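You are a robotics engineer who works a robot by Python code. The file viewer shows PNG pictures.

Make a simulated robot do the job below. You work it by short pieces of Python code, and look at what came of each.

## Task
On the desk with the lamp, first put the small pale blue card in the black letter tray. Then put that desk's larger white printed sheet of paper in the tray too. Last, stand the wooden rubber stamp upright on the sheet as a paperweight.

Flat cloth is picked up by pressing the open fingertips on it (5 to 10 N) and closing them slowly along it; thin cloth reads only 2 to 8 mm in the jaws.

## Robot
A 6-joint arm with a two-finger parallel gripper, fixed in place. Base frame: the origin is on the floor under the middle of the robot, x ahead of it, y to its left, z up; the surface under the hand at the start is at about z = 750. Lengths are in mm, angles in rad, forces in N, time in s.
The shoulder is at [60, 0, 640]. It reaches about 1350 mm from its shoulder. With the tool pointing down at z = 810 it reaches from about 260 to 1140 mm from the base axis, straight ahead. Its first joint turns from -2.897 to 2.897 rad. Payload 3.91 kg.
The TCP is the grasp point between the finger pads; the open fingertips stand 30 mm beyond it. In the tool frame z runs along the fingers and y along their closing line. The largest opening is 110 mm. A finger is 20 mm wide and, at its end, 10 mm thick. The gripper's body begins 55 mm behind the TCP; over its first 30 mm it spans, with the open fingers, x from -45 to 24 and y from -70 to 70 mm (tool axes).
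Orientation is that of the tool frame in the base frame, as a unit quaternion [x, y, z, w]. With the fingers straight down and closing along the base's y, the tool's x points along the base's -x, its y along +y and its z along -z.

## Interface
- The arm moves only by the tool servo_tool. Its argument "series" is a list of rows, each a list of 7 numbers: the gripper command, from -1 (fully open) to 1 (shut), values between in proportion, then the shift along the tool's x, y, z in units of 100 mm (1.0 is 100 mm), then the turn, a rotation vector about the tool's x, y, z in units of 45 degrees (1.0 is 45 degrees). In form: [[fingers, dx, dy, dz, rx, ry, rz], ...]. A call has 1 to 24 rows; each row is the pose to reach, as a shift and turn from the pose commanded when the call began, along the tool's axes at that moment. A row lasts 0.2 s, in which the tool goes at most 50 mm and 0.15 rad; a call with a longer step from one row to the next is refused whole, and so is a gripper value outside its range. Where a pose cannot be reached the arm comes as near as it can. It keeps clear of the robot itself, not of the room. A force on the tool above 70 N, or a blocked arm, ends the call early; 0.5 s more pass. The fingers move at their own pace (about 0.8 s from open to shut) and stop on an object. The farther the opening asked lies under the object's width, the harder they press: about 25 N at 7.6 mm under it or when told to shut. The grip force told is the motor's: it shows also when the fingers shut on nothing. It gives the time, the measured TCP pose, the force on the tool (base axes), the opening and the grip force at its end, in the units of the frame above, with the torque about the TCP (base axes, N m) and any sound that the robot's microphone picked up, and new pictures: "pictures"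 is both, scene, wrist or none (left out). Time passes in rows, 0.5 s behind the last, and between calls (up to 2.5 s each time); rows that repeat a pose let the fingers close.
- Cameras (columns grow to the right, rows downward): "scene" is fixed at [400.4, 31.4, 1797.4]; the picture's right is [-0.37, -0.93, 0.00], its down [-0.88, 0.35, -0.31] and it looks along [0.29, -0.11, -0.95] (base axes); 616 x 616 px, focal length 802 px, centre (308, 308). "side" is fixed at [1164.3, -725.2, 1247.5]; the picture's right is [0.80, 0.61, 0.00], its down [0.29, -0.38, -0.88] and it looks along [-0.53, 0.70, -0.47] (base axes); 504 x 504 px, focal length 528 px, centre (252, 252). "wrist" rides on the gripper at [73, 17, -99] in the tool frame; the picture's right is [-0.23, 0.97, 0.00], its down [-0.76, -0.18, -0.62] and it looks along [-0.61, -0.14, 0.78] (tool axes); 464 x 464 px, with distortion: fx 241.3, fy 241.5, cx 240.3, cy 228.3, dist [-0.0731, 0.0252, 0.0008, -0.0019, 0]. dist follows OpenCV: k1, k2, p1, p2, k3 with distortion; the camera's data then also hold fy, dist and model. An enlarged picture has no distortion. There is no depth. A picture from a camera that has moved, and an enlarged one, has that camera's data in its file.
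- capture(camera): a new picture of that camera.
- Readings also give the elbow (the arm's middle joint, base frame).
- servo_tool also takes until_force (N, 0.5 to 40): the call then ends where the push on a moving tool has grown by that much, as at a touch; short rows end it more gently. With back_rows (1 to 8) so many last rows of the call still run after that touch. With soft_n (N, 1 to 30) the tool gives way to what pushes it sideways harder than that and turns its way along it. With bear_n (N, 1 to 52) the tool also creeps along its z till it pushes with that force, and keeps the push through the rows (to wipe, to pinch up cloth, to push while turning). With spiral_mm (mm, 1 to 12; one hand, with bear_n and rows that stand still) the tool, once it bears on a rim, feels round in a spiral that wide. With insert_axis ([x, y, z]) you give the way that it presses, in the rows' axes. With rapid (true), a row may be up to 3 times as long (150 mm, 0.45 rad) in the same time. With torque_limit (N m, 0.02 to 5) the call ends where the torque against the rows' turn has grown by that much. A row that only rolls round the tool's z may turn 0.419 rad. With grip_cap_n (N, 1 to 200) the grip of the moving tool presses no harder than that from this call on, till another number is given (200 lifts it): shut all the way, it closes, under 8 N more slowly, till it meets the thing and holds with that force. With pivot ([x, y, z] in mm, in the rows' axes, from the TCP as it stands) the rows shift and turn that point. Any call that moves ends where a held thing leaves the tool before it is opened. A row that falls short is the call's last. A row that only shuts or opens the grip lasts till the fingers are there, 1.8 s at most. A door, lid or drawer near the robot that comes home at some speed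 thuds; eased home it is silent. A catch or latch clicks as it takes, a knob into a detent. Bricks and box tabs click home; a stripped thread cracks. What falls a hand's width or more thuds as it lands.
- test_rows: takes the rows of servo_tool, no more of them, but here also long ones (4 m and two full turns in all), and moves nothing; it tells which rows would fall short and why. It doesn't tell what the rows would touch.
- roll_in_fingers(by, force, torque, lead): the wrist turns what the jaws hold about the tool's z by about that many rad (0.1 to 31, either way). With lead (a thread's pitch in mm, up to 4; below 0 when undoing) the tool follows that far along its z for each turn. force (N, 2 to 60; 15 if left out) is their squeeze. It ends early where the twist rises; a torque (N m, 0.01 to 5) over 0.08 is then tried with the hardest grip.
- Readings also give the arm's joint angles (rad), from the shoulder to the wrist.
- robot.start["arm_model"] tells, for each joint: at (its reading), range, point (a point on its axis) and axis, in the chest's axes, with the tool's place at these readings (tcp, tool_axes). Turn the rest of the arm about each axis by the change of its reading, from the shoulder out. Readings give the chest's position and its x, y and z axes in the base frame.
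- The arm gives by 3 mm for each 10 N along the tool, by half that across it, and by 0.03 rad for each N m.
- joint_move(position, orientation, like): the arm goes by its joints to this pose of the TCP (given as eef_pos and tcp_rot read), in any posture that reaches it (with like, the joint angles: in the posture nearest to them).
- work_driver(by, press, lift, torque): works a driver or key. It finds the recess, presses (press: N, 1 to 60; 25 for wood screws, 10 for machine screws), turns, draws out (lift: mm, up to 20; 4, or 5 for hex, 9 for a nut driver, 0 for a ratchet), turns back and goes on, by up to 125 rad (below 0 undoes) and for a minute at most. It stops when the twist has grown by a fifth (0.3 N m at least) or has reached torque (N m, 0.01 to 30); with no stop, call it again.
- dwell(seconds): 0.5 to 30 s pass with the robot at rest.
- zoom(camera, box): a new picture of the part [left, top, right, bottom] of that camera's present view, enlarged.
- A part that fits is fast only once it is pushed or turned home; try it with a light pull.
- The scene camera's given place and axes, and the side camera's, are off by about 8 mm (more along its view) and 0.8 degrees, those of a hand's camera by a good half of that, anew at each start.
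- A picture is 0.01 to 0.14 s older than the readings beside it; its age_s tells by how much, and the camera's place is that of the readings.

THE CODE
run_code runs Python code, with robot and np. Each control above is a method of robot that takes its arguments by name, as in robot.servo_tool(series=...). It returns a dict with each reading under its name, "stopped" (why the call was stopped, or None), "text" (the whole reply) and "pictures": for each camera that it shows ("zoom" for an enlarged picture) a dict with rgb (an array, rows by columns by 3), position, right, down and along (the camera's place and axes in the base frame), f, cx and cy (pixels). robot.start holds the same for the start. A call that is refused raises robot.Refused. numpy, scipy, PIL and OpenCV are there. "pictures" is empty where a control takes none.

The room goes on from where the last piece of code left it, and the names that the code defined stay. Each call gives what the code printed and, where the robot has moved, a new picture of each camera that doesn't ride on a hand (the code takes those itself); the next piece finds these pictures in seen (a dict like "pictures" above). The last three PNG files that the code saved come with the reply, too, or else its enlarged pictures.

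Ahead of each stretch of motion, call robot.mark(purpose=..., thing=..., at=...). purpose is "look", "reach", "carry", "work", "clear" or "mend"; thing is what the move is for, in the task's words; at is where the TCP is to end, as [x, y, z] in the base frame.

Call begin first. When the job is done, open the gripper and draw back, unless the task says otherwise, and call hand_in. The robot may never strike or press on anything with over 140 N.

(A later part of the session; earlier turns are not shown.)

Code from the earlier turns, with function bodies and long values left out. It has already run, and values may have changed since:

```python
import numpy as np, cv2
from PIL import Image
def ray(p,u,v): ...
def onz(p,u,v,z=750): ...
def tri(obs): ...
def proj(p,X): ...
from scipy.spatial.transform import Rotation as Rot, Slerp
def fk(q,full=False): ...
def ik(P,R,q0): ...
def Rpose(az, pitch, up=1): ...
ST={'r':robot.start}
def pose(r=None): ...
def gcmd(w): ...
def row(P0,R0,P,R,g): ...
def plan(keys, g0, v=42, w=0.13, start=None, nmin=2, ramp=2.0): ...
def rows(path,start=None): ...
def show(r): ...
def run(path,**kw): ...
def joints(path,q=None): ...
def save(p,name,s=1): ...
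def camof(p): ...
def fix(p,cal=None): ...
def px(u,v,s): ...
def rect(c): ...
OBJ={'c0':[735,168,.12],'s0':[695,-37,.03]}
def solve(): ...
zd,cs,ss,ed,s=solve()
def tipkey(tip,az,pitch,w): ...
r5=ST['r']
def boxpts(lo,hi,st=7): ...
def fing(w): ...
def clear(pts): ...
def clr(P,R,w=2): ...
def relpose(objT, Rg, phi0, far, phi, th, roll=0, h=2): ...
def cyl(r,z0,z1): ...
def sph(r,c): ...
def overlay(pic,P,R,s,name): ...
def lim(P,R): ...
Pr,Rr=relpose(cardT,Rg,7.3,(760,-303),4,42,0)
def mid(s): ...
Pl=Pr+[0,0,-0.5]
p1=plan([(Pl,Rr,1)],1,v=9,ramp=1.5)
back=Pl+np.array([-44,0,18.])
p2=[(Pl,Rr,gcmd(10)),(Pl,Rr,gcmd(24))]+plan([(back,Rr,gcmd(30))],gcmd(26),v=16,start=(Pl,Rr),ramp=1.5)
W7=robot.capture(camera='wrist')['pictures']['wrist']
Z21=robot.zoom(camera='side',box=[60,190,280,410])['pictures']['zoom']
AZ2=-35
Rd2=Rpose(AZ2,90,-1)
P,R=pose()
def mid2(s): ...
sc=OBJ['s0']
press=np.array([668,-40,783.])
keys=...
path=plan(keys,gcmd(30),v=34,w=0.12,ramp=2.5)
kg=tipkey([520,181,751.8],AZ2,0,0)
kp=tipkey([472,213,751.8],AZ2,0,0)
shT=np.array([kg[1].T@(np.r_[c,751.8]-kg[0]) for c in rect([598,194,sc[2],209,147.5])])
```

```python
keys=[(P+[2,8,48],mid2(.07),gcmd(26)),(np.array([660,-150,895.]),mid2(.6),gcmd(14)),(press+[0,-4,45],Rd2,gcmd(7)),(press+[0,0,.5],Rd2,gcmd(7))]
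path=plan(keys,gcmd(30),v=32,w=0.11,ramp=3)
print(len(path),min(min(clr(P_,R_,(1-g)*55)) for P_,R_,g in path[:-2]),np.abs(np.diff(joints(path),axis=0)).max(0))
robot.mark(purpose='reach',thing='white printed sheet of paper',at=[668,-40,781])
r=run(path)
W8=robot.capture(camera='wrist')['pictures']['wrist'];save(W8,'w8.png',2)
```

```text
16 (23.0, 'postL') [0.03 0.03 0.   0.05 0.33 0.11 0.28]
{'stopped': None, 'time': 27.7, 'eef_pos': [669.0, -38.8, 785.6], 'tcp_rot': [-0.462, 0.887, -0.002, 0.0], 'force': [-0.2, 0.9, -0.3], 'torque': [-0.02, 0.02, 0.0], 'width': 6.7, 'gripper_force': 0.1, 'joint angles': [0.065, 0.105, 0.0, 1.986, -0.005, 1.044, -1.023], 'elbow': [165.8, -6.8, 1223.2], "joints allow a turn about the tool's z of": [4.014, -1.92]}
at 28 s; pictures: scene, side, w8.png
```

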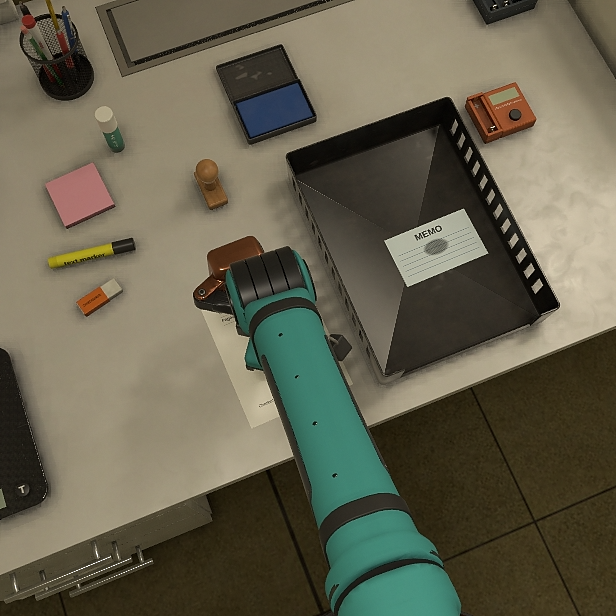

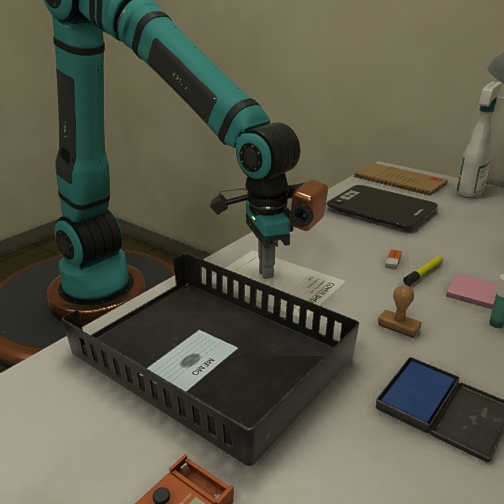

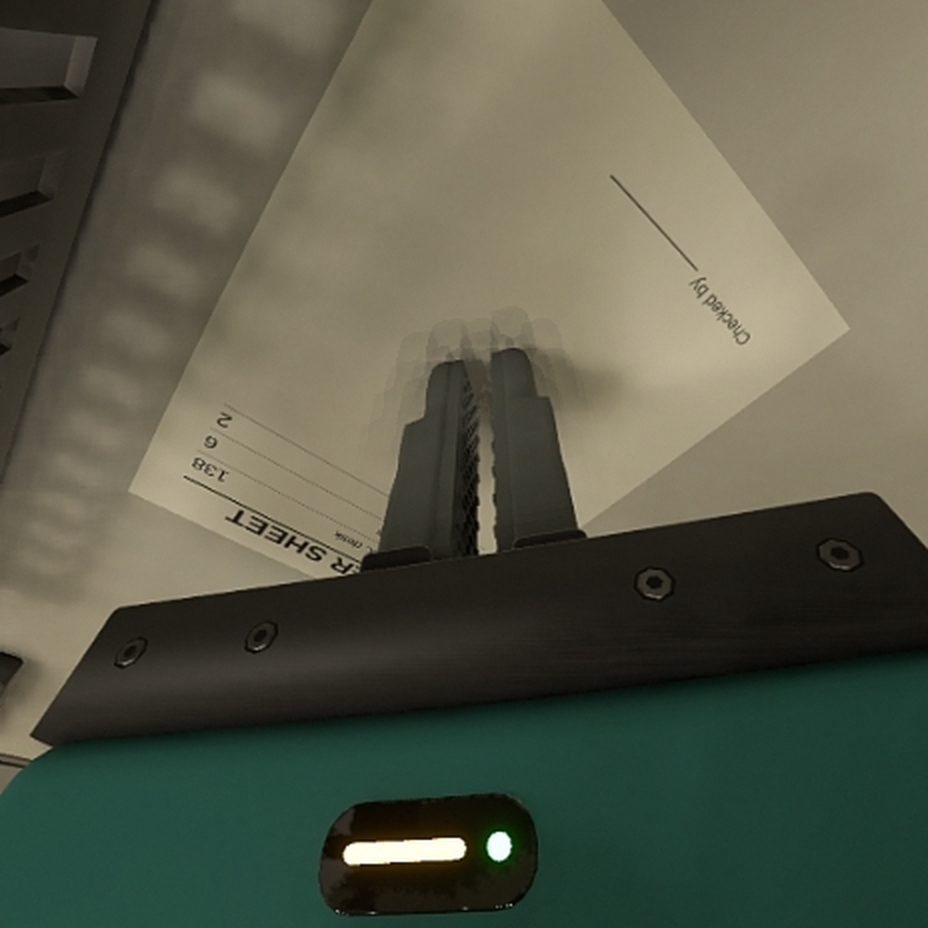

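```python
print(onz(fix(W8),*px(850,328,2),750.5),onz(fix(W8),*px(129,491,2),750.5))
P,R=pose()
T=P+np.array([-92.5,243,0])
path=[(P,R,gcmd(7))]*4+plan([(T,R,gcmd(7))],gcmd(7),v=15.5,ramp=3)
print(len(path))
robot.mark(purpose='work',thing='white printed sheet of paper',at=[float(T[0]),float(T[1]),780.5])
r=run(path,bear_n=5)
W9=robot.capture(camera='wrist')['pictures']['wrist'];save(W9,'w9.png',2)
Z22=robot.zoom(camera='side',box=[240,160,380,300])['pictures']['zoom'];save(Z22,'z22.png',1.8)
```

```text
[584.47  27.44 750.5 ] [ 797.89 -110.35  750.5 ]
24
{'stopped': None, 'time': 33.0, 'eef_pos': [577.1, 202.8, 780.6], 'tcp_rot': [-0.462, 0.887, -0.003, 0.0], 'force': [0.5, 0.0, 4.1], 'torque': [-0.02, 0.0, 0.03], 'width': 6.6, 'gripper_force': 0.1, 'joint angles': [-0.377, 0.023, 0.0, 2.093, -0.007, 1.025, -0.578], 'elbow': [115.9, 21.7, 1230.8], "joints allow a turn about the tool's z of": [3.491, -2.443]}
at 33 s; pictures: scene, side, w9.png, z22.png
```

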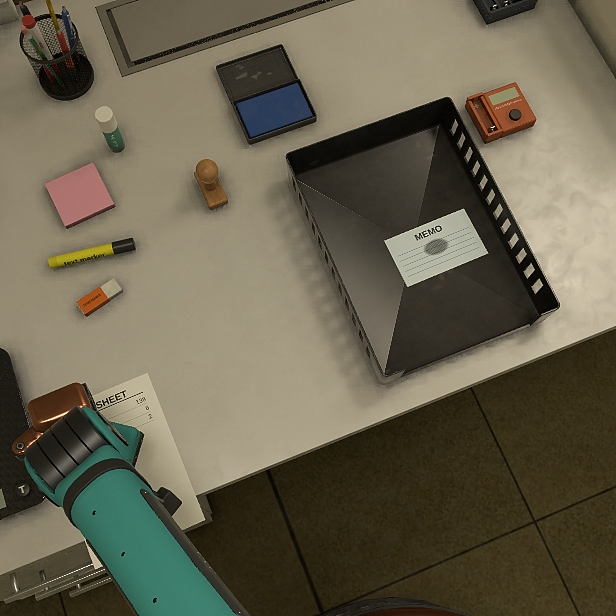

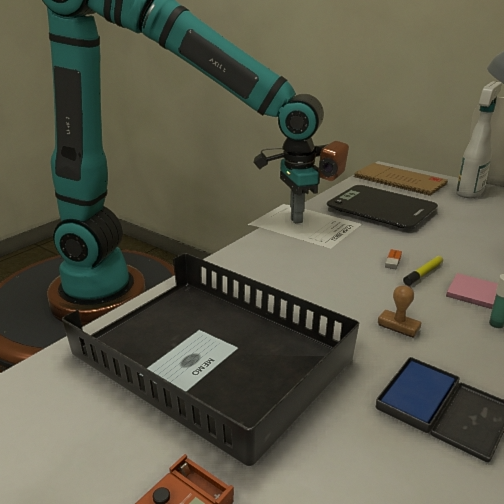

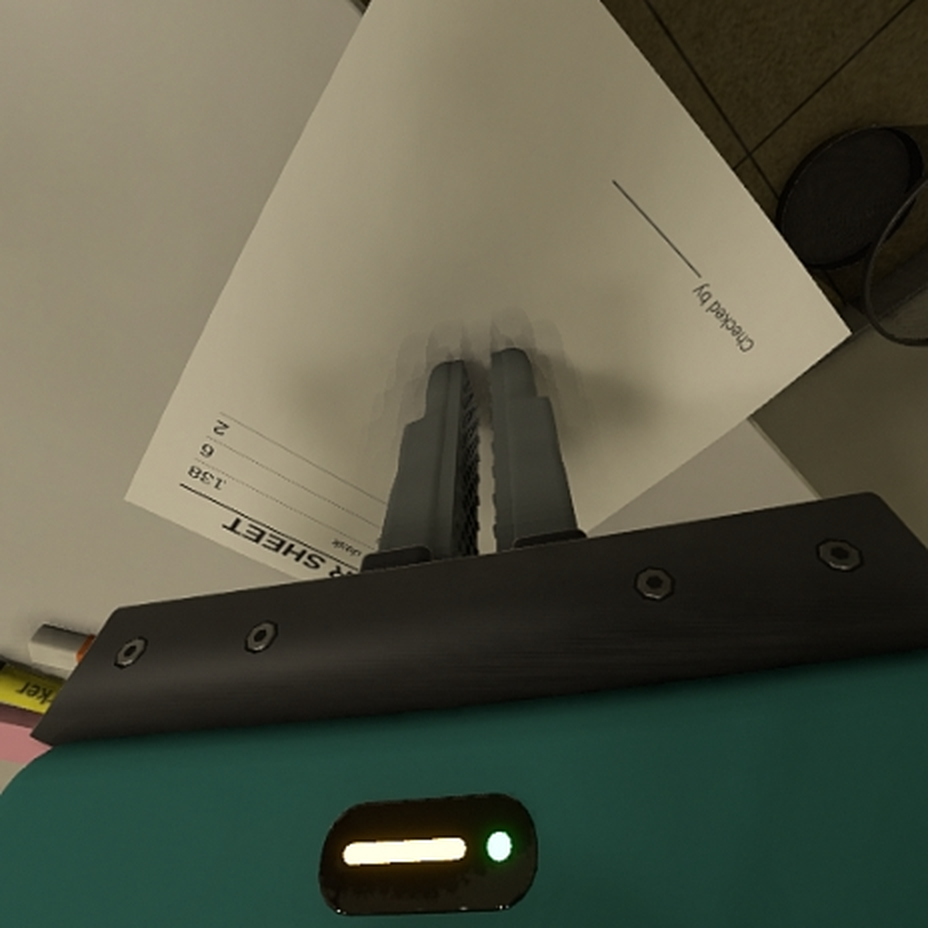

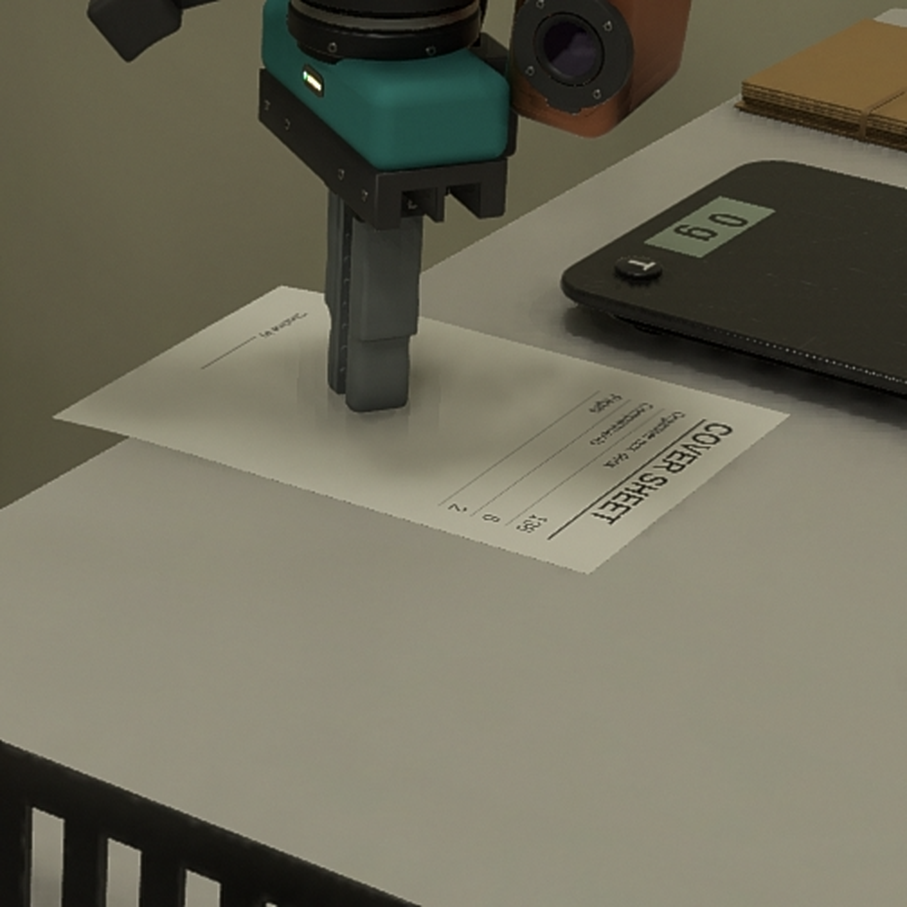

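```python
w=fix(W9);print(onz(w,*px(852,333,2),750.5),onz(w,*px(600,0,2),750.5),onz(w,*px(123,498,2),750.5),'edge',onz(w,*px(749,419,2),750.3),onz(w,*px(358,5,2),750.3))
s_=fix(Z22)
for a in[(790,414),(589,574),(52,417),(282,286)]: print(onz(s_,*px(*a,1.8),750.5))
print('edge',onz(s_,*px(129,438,1.8),750.3))
print(tri([(w,*px(852,333,2)),(s_,*px(282,286,1.8))]))
P,R=pose()
keys=[tipkey([574,204,772],AZ2,86,9),tipkey([507,208,792],AZ2,52,24),tipkey([469,220,771],AZ2,18,34),tipkey([474,219,751],AZ2,0,34)]
path=plan(keys,gcmd(7),v=30,w=0.125)
path[0]=(P+np.array([0,0,7.]),R,gcmd(7)); path[1]=(path[1][0],path[1][1],gcmd(7))
print(len(path));print(robot.test_rows(series=rows(path))['text'])
for (P_,R_,g),q in zip(path,joints(path)):
    w_=(1-g)*55;lo=P_+R_@np.array([-10,w_/2+10,30]);print(P_+30*R_[:,2],lo,q)
```

```text
[493.19 269.63 750.5 ] [497.09 160.82 750.5 ] [705.86 132.84 750.5 ] edge [529.56 274.82 750.3 ] [529.64 125.51 750.3 ]
[700.46 279.95 750.5 ]
[706.05 132.81 750.5 ]
[498.95 121.49 750.5 ]
[495.53 266.31 750.5 ]
edge [530.08 124.55 750.3 ]
(array([492.5 , 271.34, 748.23]), [0.4, 0.4])
15
every row is in reach
[577.18 202.64 757.6 ] [571.85 218.57 757.5 ] [-0.38  0.03  0.    2.08 -0.01  1.04 -0.58]
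[572.12 204.34 773.72] [566.85 220.24 772.42] [-0.41 -0.01  0.    2.09 -0.1   1.02 -0.5 ]
[559.5  205.31 779.84] [551.95 222.81 776.22] [-0.47 -0.05  0.    2.13 -0.23  0.97 -0.36]
[543.96 205.86 784.24] [535.7  223.86 778.15] [-0.54 -0.09  0.    2.18 -0.39  0.95 -0.21]
[528.15 206.41 787.69] [519.53 224.65 778.9 ] [-0.61 -0.13  0.    2.23 -0.55  0.95 -0.05]
[513.95 207.23 790.52] [505.33 225.47 778.83] [-0.68 -0.15  0.    2.27 -0.7   0.97  0.12]
[503.08 208.73 792.52] [494.91 226.66 777.91] [-0.75 -0.16  0.    2.31 -0.85  1.01  0.27]
[492.25 211.64 790.99] [485.08 228.87 773.64] [-0.82 -0.15  0.    2.35 -0.99  1.07  0.42]
[481.81 215.2  786.42] [475.99 231.48 766.43] [-0.89 -0.13  0.    2.39 -1.11  1.15  0.56]
[473.53 218.34 780.18] [469.41 233.43 757.69] [-0.94 -0.1   0.    2.43 -1.21  1.23  0.69]
[469.2  220.01 773.64] [467.1  233.69 748.88] [-0.98 -0.05  0.    2.46 -1.3   1.32  0.81]
[469.5  219.67 767.52] [469.86 231.63 741.33] [-1.    0.    0.    2.49 -1.39  1.4   0.91]
[470.87 219.25 759.85] [473.9  229.34 733.05] [-1.01  0.07  0.    2.51 -1.46  1.5   1.01]
[472.98 219.05 753.28] [478.04 227.72 726.29] [-1.01  0.13  0.    2.53 -1.51  1.57  1.08]
[474. 219. 751.] [479.74 227.19 724.  ] [-1.01  0.15  0.    2.53 -1.53  1.59  1.11]
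at 33 s; pictures: scene, side
```

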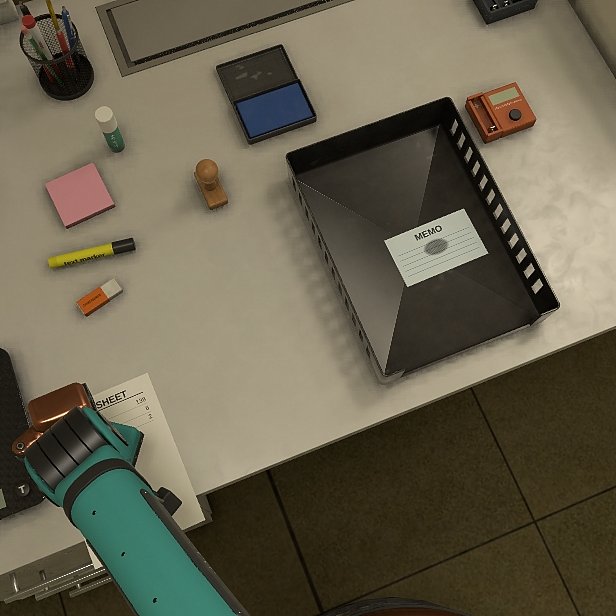

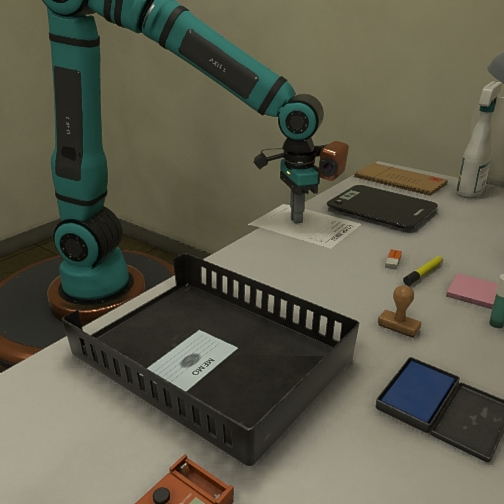

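```python
robot.mark(purpose='reach',thing='white printed sheet of paper',at=[495.5,205,751.5])
r=run(path)
W10=robot.capture(camera='wrist')['pictures']['wrist'];save(W10,'w10.png',2)
Z23=robot.zoom(camera='side',box=[216,160,366,310])['pictures']['zoom'];save(Z23,'z23.png',1.8)
Z24=robot.zoom(camera='scene',box=[10,366,260,616])['pictures']['zoom'];save(Z24,'z24.png',1.5)
```

```text
{'stopped': None, 'time': 37.4, 'eef_pos': [448.4, 235.8, 749.2], 'tcp_rot': [-0.326, 0.629, -0.625, 0.328], 'force': [-0.6, 0.0, 0.4], 'torque': [-0.02, -0.02, 0.01], 'width': 33.7, 'gripper_force': 0.0, 'joint angles': [-1.016, 0.14, 0.0, 2.538, -1.522, 1.592, 1.115], 'elbow': [126.7, 107.7, 1220.3], "joints allow a turn about the tool's z of": [1.745, -4.014]}
at 37 s; pictures: scene, side, w10.png, z23.png, z24.png
```

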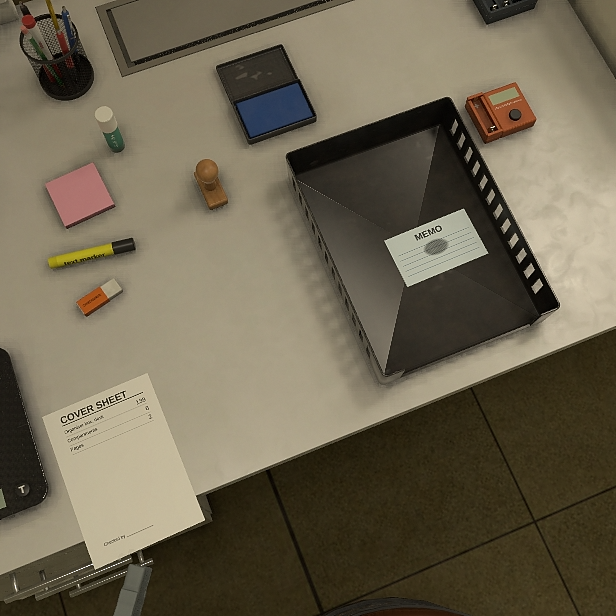

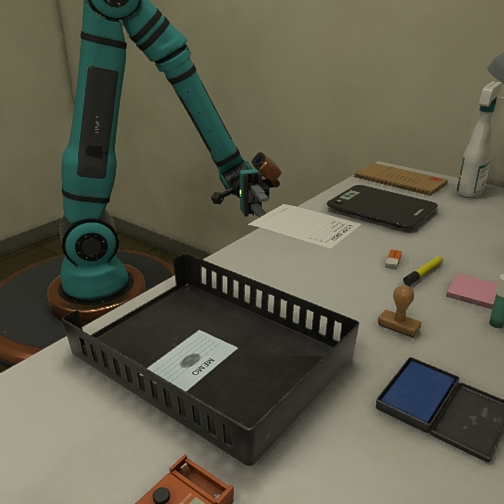

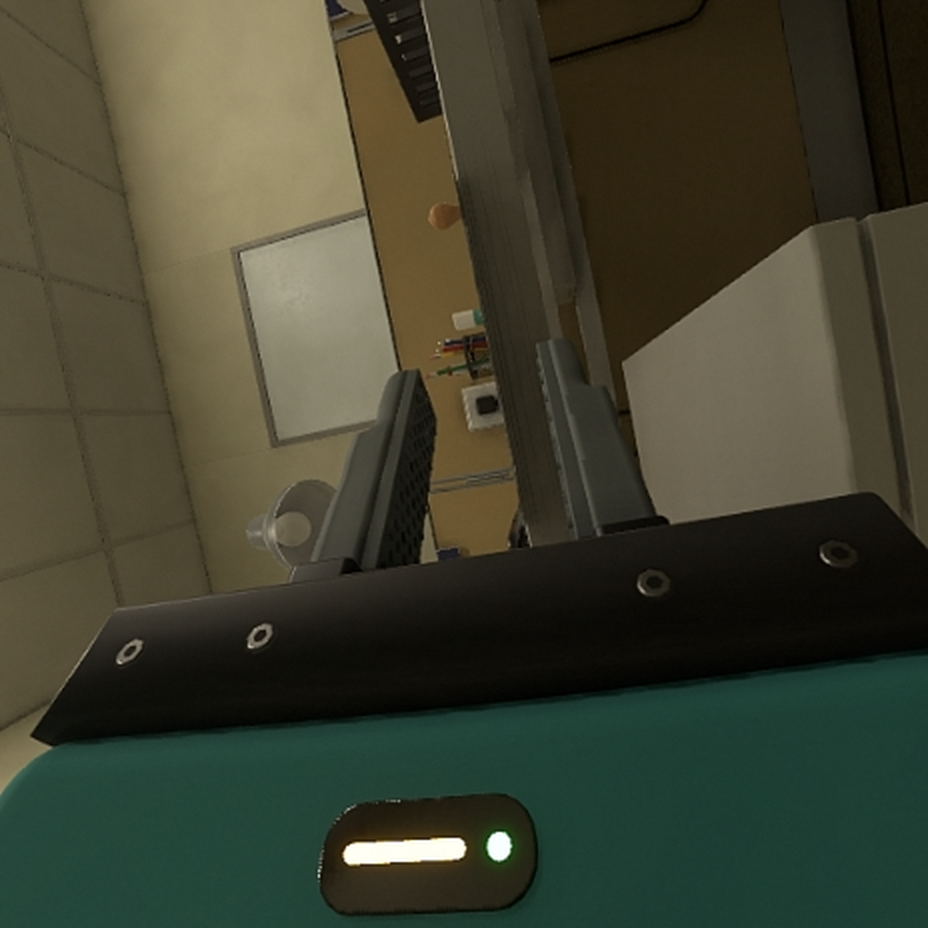

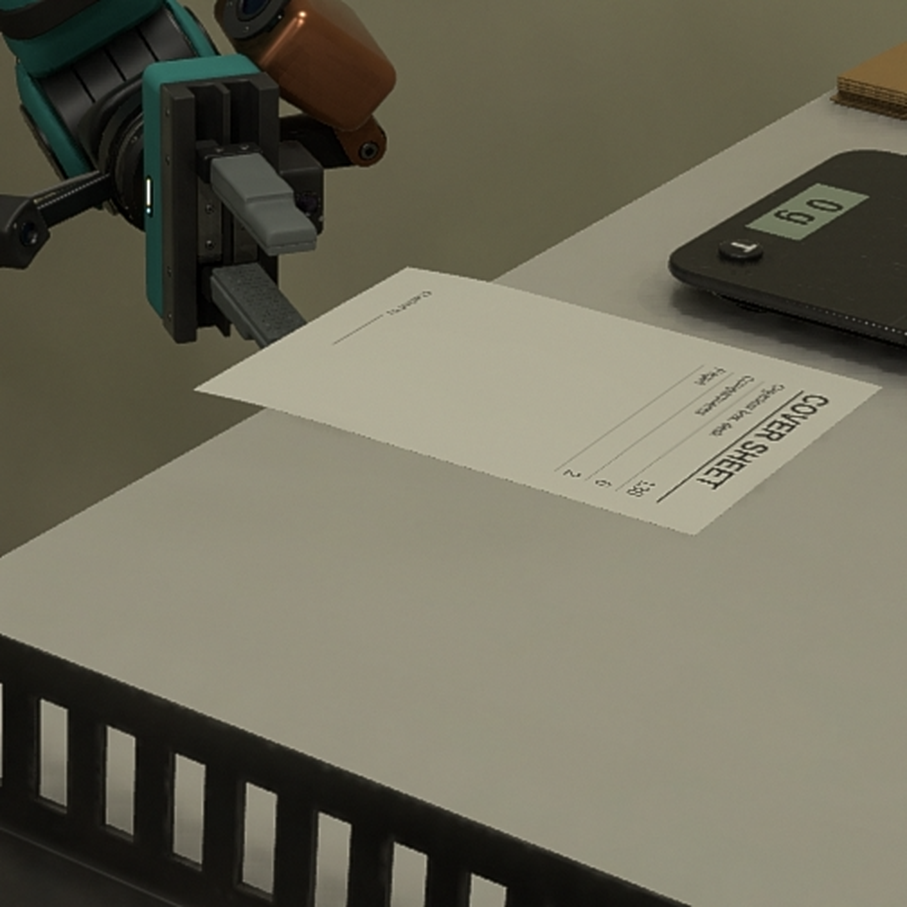

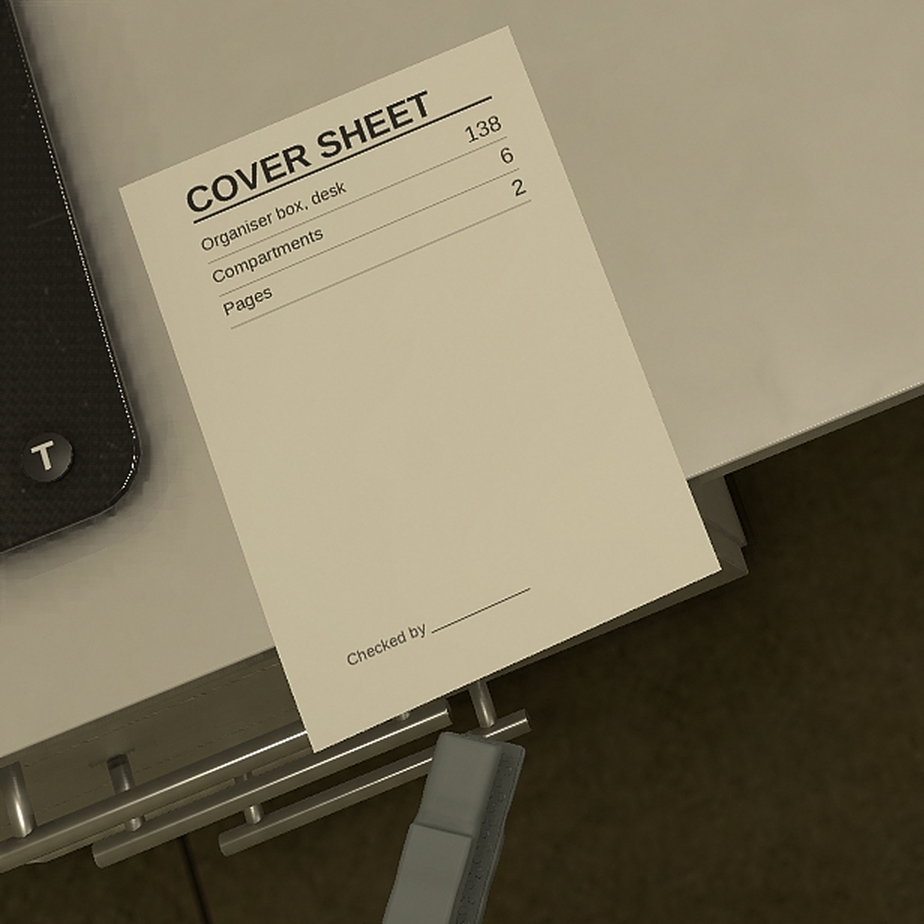

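```python
k=tipkey([519.8,188,751.3],AZ2,0,24)
path=plan([k],gcmd(34),v=13,ramp=1.5)
path+=[(k[0],k[1],gcmd(12)),(k[0],k[1],1.0),(k[0],k[1],1.0)]
print(len(path),robot.test_rows(series=rows(path))['text'])
r=run(path)
Z25=robot.zoom(camera='side',box=[216,160,366,310])['pictures']['zoom'];save(Z25,'z25.png',1.8)
Z26=robot.zoom(camera='scene',box=[10,366,260,616])['pictures']['zoom'];save(Z26,'z26.png',1.5)
```

```text
9 every row is in reach
{'stopped': None, 'time': 39.9, 'eef_pos': [495.1, 204.8, 752.2], 'tcp_rot': [-0.327, 0.629, -0.625, 0.326], 'force': [0.3, 0.8, 0.5], 'mean force': [-0.1, 0.18, -0.16], 'torque': [0.02, -0.02, -0.01], 'width': 1.5, 'gripper_force': 25.5, 'joint angles': [-0.88, 0.134, 0.0, 2.532, -1.641, 1.532, 1.1], 'elbow': [140.5, 96.7, 1220.5], "joints allow a turn about the tool's z of": [1.92, -4.014]}
at 40 s; pictures: scene, side, z25.png, z26.png
```

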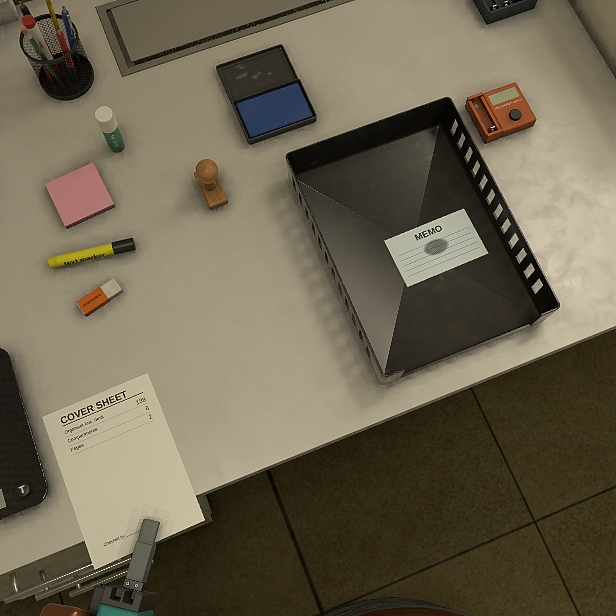

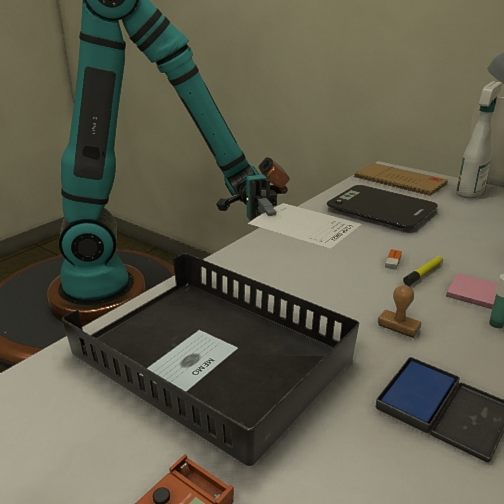

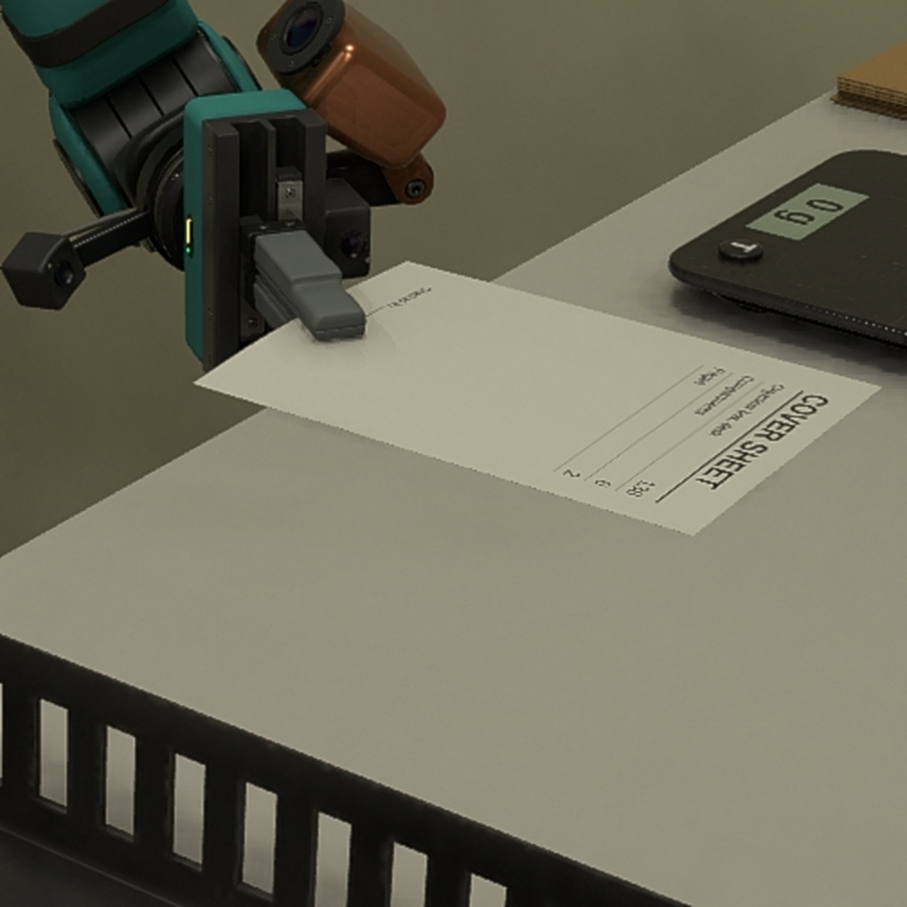

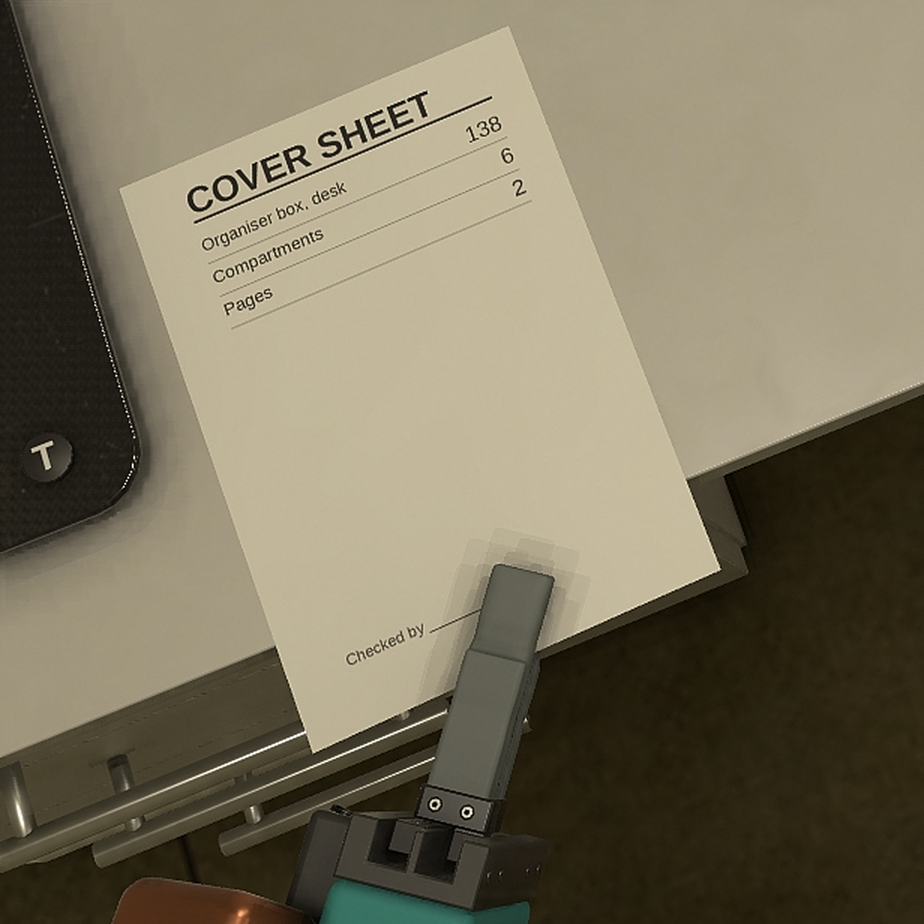

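```python
r6=ST['r'];Ps_,Rs_=pose()
shT=np.array([Rs_.T@(np.array([x,y,752.2])-Ps_) for x,y in[(700,280),(705.5,133),(497.5,124),(492.5,271)]]);shT[:,1]=0
keys=[(Ps_+[4,-2,60],Rs_,1),(np.array([520,150,910.]),Rs_,1),(np.array([550,40,965.]),Rs_,1)]
path=plan(keys,1,v=28,ramp=3)
print(len(path),robot.test_rows(series=rows(path))['text'],joints(path)[-1])
robot.mark(purpose='carry',thing='white printed sheet of paper',at=[620,-292,815])
r=run(path)
W11=robot.capture(camera='wrist')['pictures']['wrist'];save(W11,'w11.png',2)
Z27=robot.zoom(camera='side',box=[150,60,390,300])['pictures']['zoom'];save(Z27,'z27.png',1.8)
```

```text
14 every row is in reach [-0.45 -0.29  0.    2.43 -1.85  1.15  0.63]
{'stopped': None, 'time': 43.2, 'eef_pos': [550.2, 41.4, 966.1], 'tcp_rot': [0.326, -0.627, 0.628, -0.326], 'force': [-0.5, 0.0, 0.0], 'torque': [-0.01, -0.02, 0.0], 'width': 1.5, 'gripper_force': 25.2, 'joint angles': [-0.461, -0.297, 0.0, 2.433, -1.854, 1.155, 0.625], 'elbow': [-55.7, -57.8, 1220.6], "joints allow a turn about the tool's z of": [2.269, -3.491]}
at 44 s; pictures: scene, side, w11.png, z27.png
```

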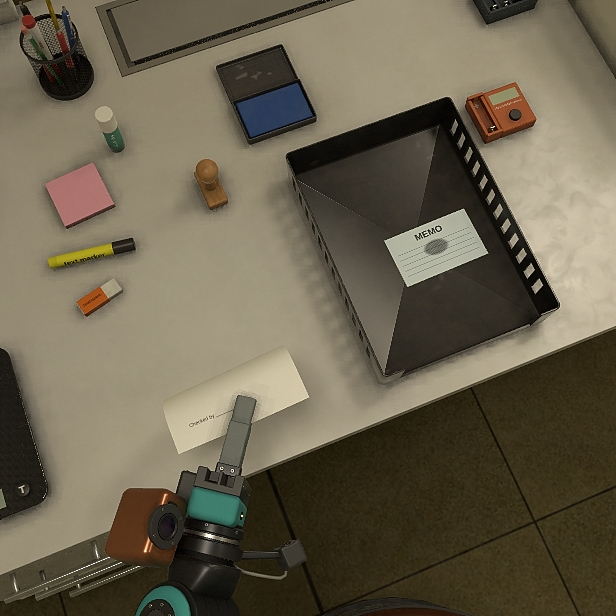

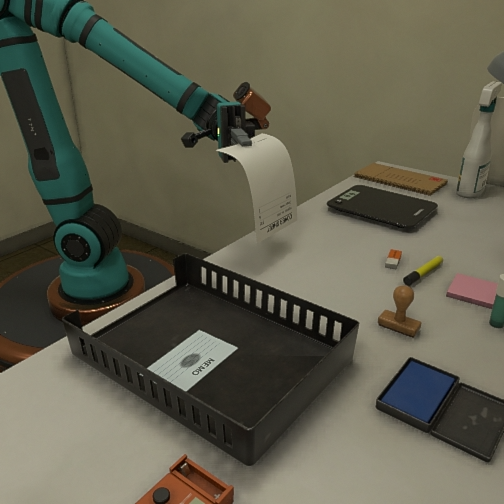

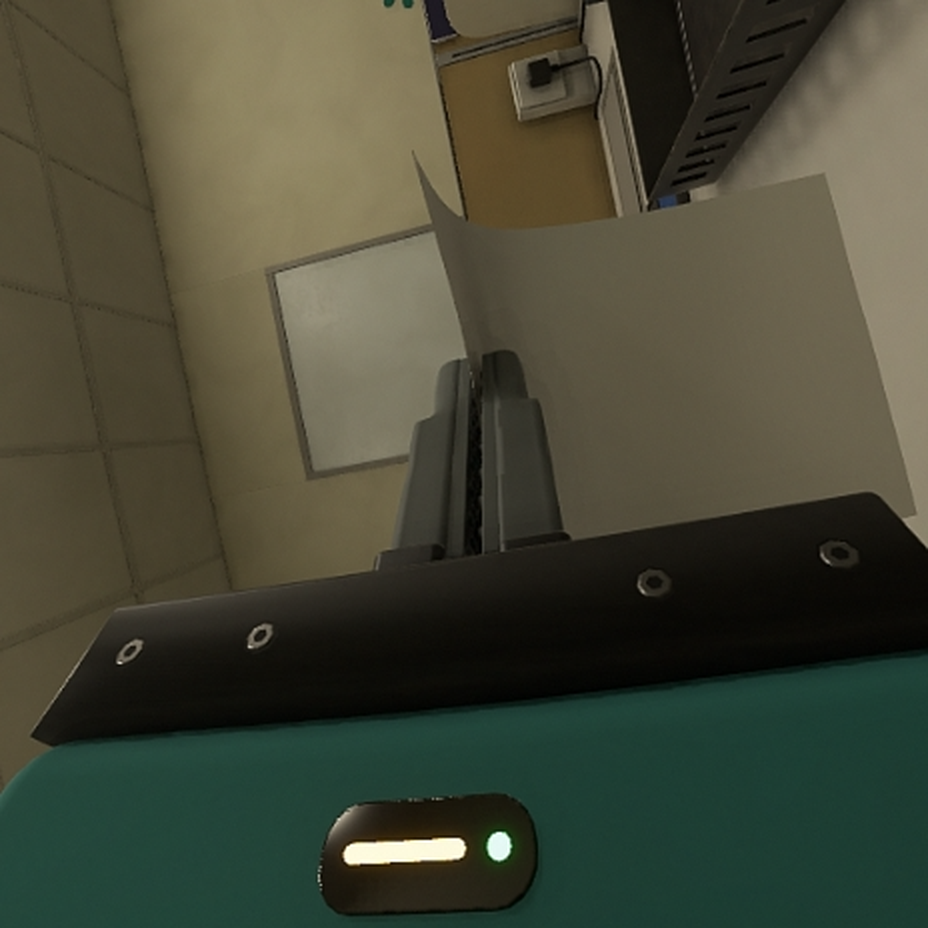

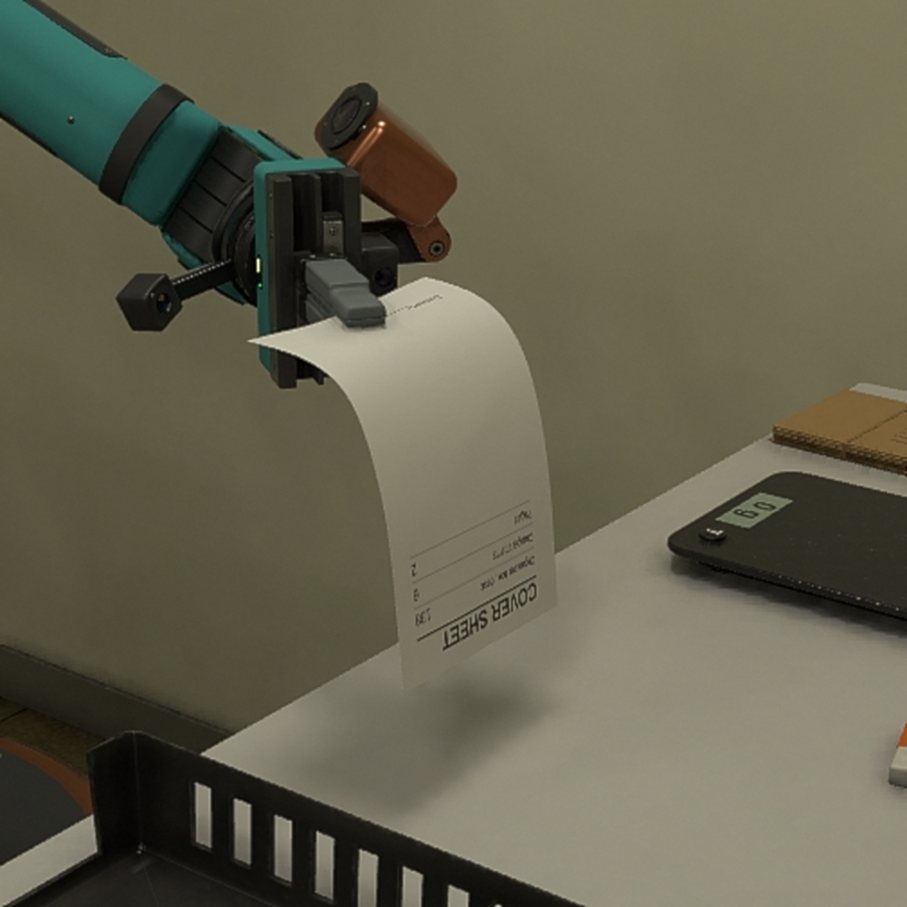

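```python
P,R=pose();tip=P+30*R[:,2];print('tip',tip)
w=fix(W11);s_=fix(Z27)
fr=tri([(w,*px(825,174,2)),(s_,*px(403,690,1.8))]);fl=tri([(w,*px(916,515,2)),(s_,*px(556,606,1.8))]);nr=tri([(w,*px(412,151,2)),(s_,*px(247,341,1.8))])
print(fr,fl,nr); print((fr[0]+fl[0])/2-tip)
from scipy.optimize import minimize
N=18;Lf=181.;ds=Lf/N
def shape(a,p): return p+np.cumsum(np.c_[np.cos(a),-np.sin(a)]*ds,0)
def relax(a,p,th,c,prev=None,mu=.4):
    EI=c**3;fn=None
    for it in range(3 if prev is not None else 1):
        fn=np.maximum(-shape(a,p)[:,1],0)*300 if it else (prev[1] if prev is not None else np.zeros(N))
        def E(a):
            X=shape(a,p);k=np.diff(np.r_[th,a]);wt=np.ones(N);wt[-1]=.5
            pen=np.maximum(-X[:,1],0);e=EI/ds/2*k@k+ds*(wt@X[:,1])+150*pen@pen
            G=np.c_[np.zeros(N),ds*wt-300*pen]
            if prev is not None:
                d=X[:,0]-prev[0][:,0];s=np.sqrt(d*d+.01);e+=mu*fn@s;G[:,0]=mu*fn*d/s
            Gc=np.cumsum(G[::-1],0)[::-1]
            g=EI/ds*(k-np.r_[k[1:],0])+ds*(-np.sin(a)*Gc[:,0]-np.cos(a)*Gc[:,1])
            return e,g
        a=minimize(E,a,jac=True,method='BFGS').x
    X=shape(a,p);return a,(X,np.maximum(-X[:,1],0)*300)
for c in(50,55,60,65,70):
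    a,st=relax(np.ones(N),np.array([0,300.]),0,c);print(c,st[0][-1]-[0,300],np.degrees(a[-1]))
```

```text
tip [574.75  24.15 966.14]
(array([646.11, -40.57, 815.6 ]), [0.1, 0.1]) (array([638.  , 106.2 , 804.68]), [0.2, 0.2]) (array([547.72, -34.04, 969.27]), [0.6, 0.6])
[  67.31    8.67 -156.  ]
50 [  39.91 -168.7 ] 87.57630532784508
55 [  49.09 -165.59] 85.56117522707002
60 [  59.2  -161.93] 82.82562867079841
65 [  70.03 -157.59] 79.42595385698165
70 [  81.29 -152.47] 75.46666259836864
at 44 s; pictures: none, as the robot has not moved
```

```python
import matplotlib; matplotlib.use('Agg'); import matplotlib.pyplot as plt
FL=753.5
def shpose(tip,th,phi=0,roll=0):
    R=Rot.from_euler('z',phi,degrees=True).as_matrix()@Rot.from_euler('y',th,degrees=True).as_matrix()@Rot.from_euler('x',roll,degrees=True).as_matrix()@Rot.from_euler('z',-2.2,degrees=True).as_matrix()@Rs_
    return (np.array(tip,float)-30*R[:,2],R,1)
Y=-309
lay=[([800,Y,FL+166],0),([768,Y,FL+146],4),([722,Y,FL+112],14),([678,Y,FL+74],26),([648,Y,FL+40],35)]
k0=shpose([803,Y,FL+190],0)
pl=plan([shpose(*l) for l in lay],1,v=14,w=0.06,start=k0[:2],ramp=2)
print(len(pl))
for (P_,R_,g),q in zip(pl,joints(pl,[.2,0,0,2.1,-2.3,.5,.8])): print(P_+30*R_[:,2],lim(P_,R_)[0],q)
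fig,ax=plt.subplots(2,1,figsize=(9,10))
for j,mu in enumerate((.15,.9)):
    a,st=relax(np.ones(N),np.array([803,190.]),0,64)
    for P_,R_,g in pl:
        t=P_+30*R_[:,2];u=-R_[:,1];th=np.arctan2(u[0],u[2])
        a,st=relax(a,np.array([t[0],t[2]-FL]),th,64,st,mu);X=np.vstack([[t[0],t[2]-FL],st[0]]);ax[j].plot(*X.T)
    ax[j].set_aspect('equal');print(mu,X[-1])
fig.savefig('sim.png',dpi=80)
```

```text
Traceback (most recent call last):
  File "code33", line 2, in <module>
    import matplotlib; matplotlib.use('Agg'); import matplotlib.pyplot as plt
    ^^^^^^^^^^^^^^^^^
ModuleNotFoundError: No module named 'matplotlib'
at 44 s; pictures: none, as the robot has not moved
```

```python
FL=753.5
def shpose(tip,th,phi=0,roll=0):
    R=Rot.from_euler('z',phi,degrees=True).as_matrix()@Rot.from_euler('y',th,degrees=True).as_matrix()@Rot.from_euler('x',roll,degrees=True).as_matrix()@Rot.from_euler('z',-2.2,degrees=True).as_matrix()@Rs_
    return (np.array(tip,float)-30*R[:,2],R,1)
Y=-309
def simlay(k0,pl):
    im=np.full((900,900,3),255,np.uint8)
    for j,mu in enumerate((.15,.9)):
        t=k0[0]+30*k0[1][:,2]
        a,st=relax(np.ones(N),np.array([t[0],t[2]-FL]),0,64)
        for P_,R_,g in pl:
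            t=P_+30*R_[:,2];u=-R_[:,1];th=np.arctan2(u[0],u[2])
            a,st=relax(a,np.array([t[0],t[2]-FL]),th,64,st,mu);X=np.vstack([[t[0],t[2]-FL],st[0]])
            cv2.polylines(im,[np.c_[(X[:,0]-570)*2.2,430+450*j-X[:,1]*2.2].astype(np.int32)],False,(0,0,200),1)
        print(mu,X[-1])
    Image.fromarray(im).save('sim.png')
lay=[([800,Y,FL+166],0),([768,Y,FL+146],4),([722,Y,FL+112],14),([678,Y,FL+74],26),([648,Y,FL+40],35)]
k0=shpose([803,Y,FL+190],0)
pl=plan([shpose(*l) for l in lay],1,v=14,w=0.06,start=k0[:2],ramp=2)
print(len(pl))
for (P_,R_,g),q in zip(pl,joints(pl,[.2,0,0,2.1,-2.3,.5,.8])): print(P_+30*R_[:,2],lim(P_,R_)[0],q)
simlay(k0,pl)
```

```text
18
[ 802.95 -309.    940.19] ((60.3, 'left'), 'wrist') [ 0.29  0.11  0.    2.09 -2.57  0.7   1.12]
[ 802.17 -309.    930.31] ((50.6, 'left'), 'wrist') [ 0.29  0.12  0.    2.1  -2.58  0.72  1.13]
[ 799.05 -309.    917.51] ((38.0, 'left'), 'wrist') [ 0.29  0.12  0.    2.12 -2.6   0.74  1.15]
[ 788.25 -309.    909.65] ((34.0, 'left'), 'wrist') [ 0.3   0.11  0.    2.14 -2.6   0.73  1.15]
[ 775.99 -309.    903.92] ((33.4, 'postL'), 'wrist') [ 0.31  0.1   0.    2.16 -2.6   0.71  1.13]
[ 764.28 -309.    896.97] ((31.4, 'postL'), 'wrist') [ 0.31  0.08  0.    2.18 -2.6   0.69  1.11]
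[ 752.99 -309.    889.04] ((30.5, 'postL'), 'wrist') [ 0.32  0.07  0.    2.2  -2.59  0.67  1.08]
[ 741.75 -309.    880.8 ] ((31.4, 'postL'), 'wrist') [ 0.32  0.05  0.    2.22 -2.57  0.64  1.04]
[ 730.59 -309.    872.28] ((32.9, 'postL'), 'wrist') [ 0.33  0.04  0.    2.24 -2.55  0.61  1.  ]
[ 719.54 -309.    863.53] ((35.2, 'postL'), 'wrist') [ 0.34  0.02  0.    2.25 -2.52  0.58  0.94]
[ 708.52 -309.    854.6 ] ((37.0, 'left'), 'brk') [ 0.34  0.01  0.    2.27 -2.48  0.54  0.88]
[ 697.57 -309.    845.43] ((31.3, 'left'), 'brk') [ 0.35  0.    0.    2.28 -2.44  0.51  0.81]
[ 686.82 -309.    835.91] ((25.3, 'left'), 'brk') [ 0.35 -0.01  0.    2.29 -2.39  0.48  0.73]
[ 676.45 -309.    825.95] ((19.0, 'left'), 'brk') [ 0.36 -0.02  0.    2.3  -2.33  0.45  0.65]
[ 666.54 -309.    815.52] ((12.4, 'left'), 'brk') [ 0.36 -0.02  0.    2.31 -2.26  0.43  0.56]
[ 657.07 -309.    804.68] ((5.0, 'left'), 'brk') [ 0.36 -0.03  0.    2.32 -2.2   0.42  0.47]
[ 650.23 -309.    796.32] ((1.2, 'left'), 'brk') [ 0.37 -0.03  0.    2.33 -2.15  0.41  0.4 ]
[ 648.  -309.   793.5] ((-0.8, 'left'), 'brk') [ 0.37 -0.03  0.    2.33 -2.13  0.4   0.38]
0.15 [819.62  -0.02]
0.9 [820.2   -0.02]
at 44 s; pictures: sim.png
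```

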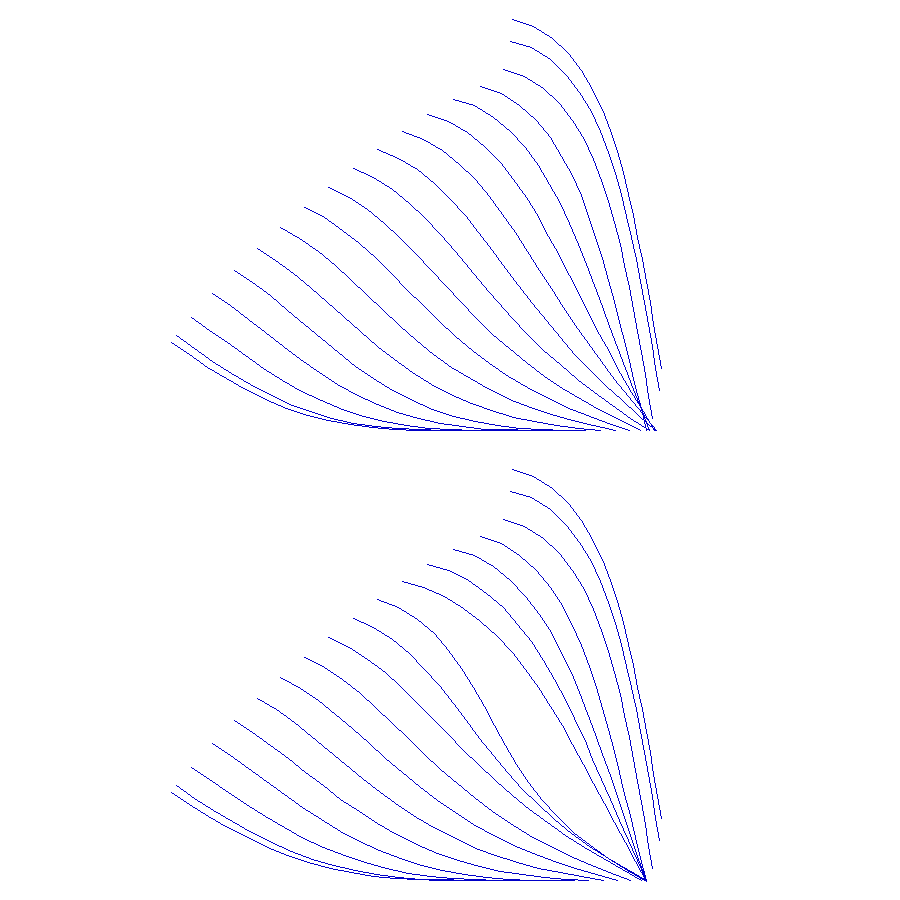

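```python
k0=shpose([797,Y,FL+186],0)
keys=[shpose([625,-60,1003],0,1.5),shpose([735,-230,1005],0,.5),shpose([790,-303,975],0),k0]
path=plan(keys,1,v=26,ramp=4)
print(len(path),robot.test_rows(series=rows(path))['text'])
J=joints(path);print(J[::3]);print(np.abs(np.diff(J,axis=0)).max(0))
for P_,R_,g in path:
    t=P_+30*R_[:,2];e=np.array([t+[71,-65,-151]+s*np.array([-8,147,-11]) for s in np.linspace(0,1,20)]);print(t,clear(e),clr(P_,R_)[0])
```

```text
22 every row is in reach
[[-0.45 -0.29  0.    2.43 -1.86  1.15  0.63]
 [-0.34 -0.3   0.    2.39 -1.9   1.05  0.61]
 [-0.16 -0.27  0.    2.34 -2.01  0.9   0.65]
 [-0.   -0.21  0.    2.28 -2.15  0.78  0.75]
 [ 0.13 -0.13  0.    2.21 -2.28  0.7   0.85]
 [ 0.23 -0.04  0.    2.13 -2.41  0.65  0.96]
 [ 0.29  0.07  0.    2.08 -2.54  0.66  1.08]
 [ 0.29  0.1   0.    2.1  -2.58  0.7   1.12]]
[0.06 0.04 0.   0.03 0.05 0.05 0.04]
[576.12  21.78 967.55] (55.0, 'desk') (147.2, 'desk')
[580.23  14.71 971.82] (59.3, 'desk') (151.4, 'desk')
[587.12   2.93 978.96] (66.5, 'desk') (158.6, 'desk')
[596.96 -13.73 988.44] (70.6, 'left') (168.2, 'desk')
[608.75 -33.39 997.42] (56.5, 'left') (177.3, 'desk')
[ 621.27  -53.95 1002.57] (44.7, 'left') (172.3, 'left')
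[ 634.22  -74.91 1003.36] (36.9, 'left') (156.8, 'postL')
[ 647.23  -95.85 1003.8 ] (35.6, 'left') (143.4, 'postL')
[ 660.31 -116.75 1004.16] (34.4, 'left') (133.0, 'postL')
[ 673.5  -137.58 1004.45] (33.2, 'left') (125.3, 'left')
[ 686.81 -158.33 1004.67] (31.9, 'left') (120.6, 'left')
[ 700.29 -178.97 1004.83] (30.4, 'left') (119.3, 'left')
[ 713.97 -199.48 1004.94] (29.2, 'left') (119.4, 'left')
[ 727.89 -219.83 1004.99] (27.6, 'left') (119.5, 'left')
[ 742.06 -239.97 1004.4 ] (26.9, 'left') (119.1, 'left')
[ 756.25 -259.74 1000.52] (33.5, 'left') (117.5, 'left')
[ 770.3  -278.82  993.75] (46.6, 'left') (113.3, 'left')
[ 783.95 -296.32  983.18] (34.7, 'right') (102.6, 'left')
[ 792.91 -305.77  966.63] (21.2, 'right') (86.4, 'left')
[ 795.71 -308.32  951.72] (18.7, 'right') (71.7, 'left')
[ 796.75 -308.95  942.57] (18.0, 'right') (62.7, 'left')
[ 797.  -309.   939.5] (18.0, 'right') (59.7, 'left')
at 44 s; pictures: scene, side
```

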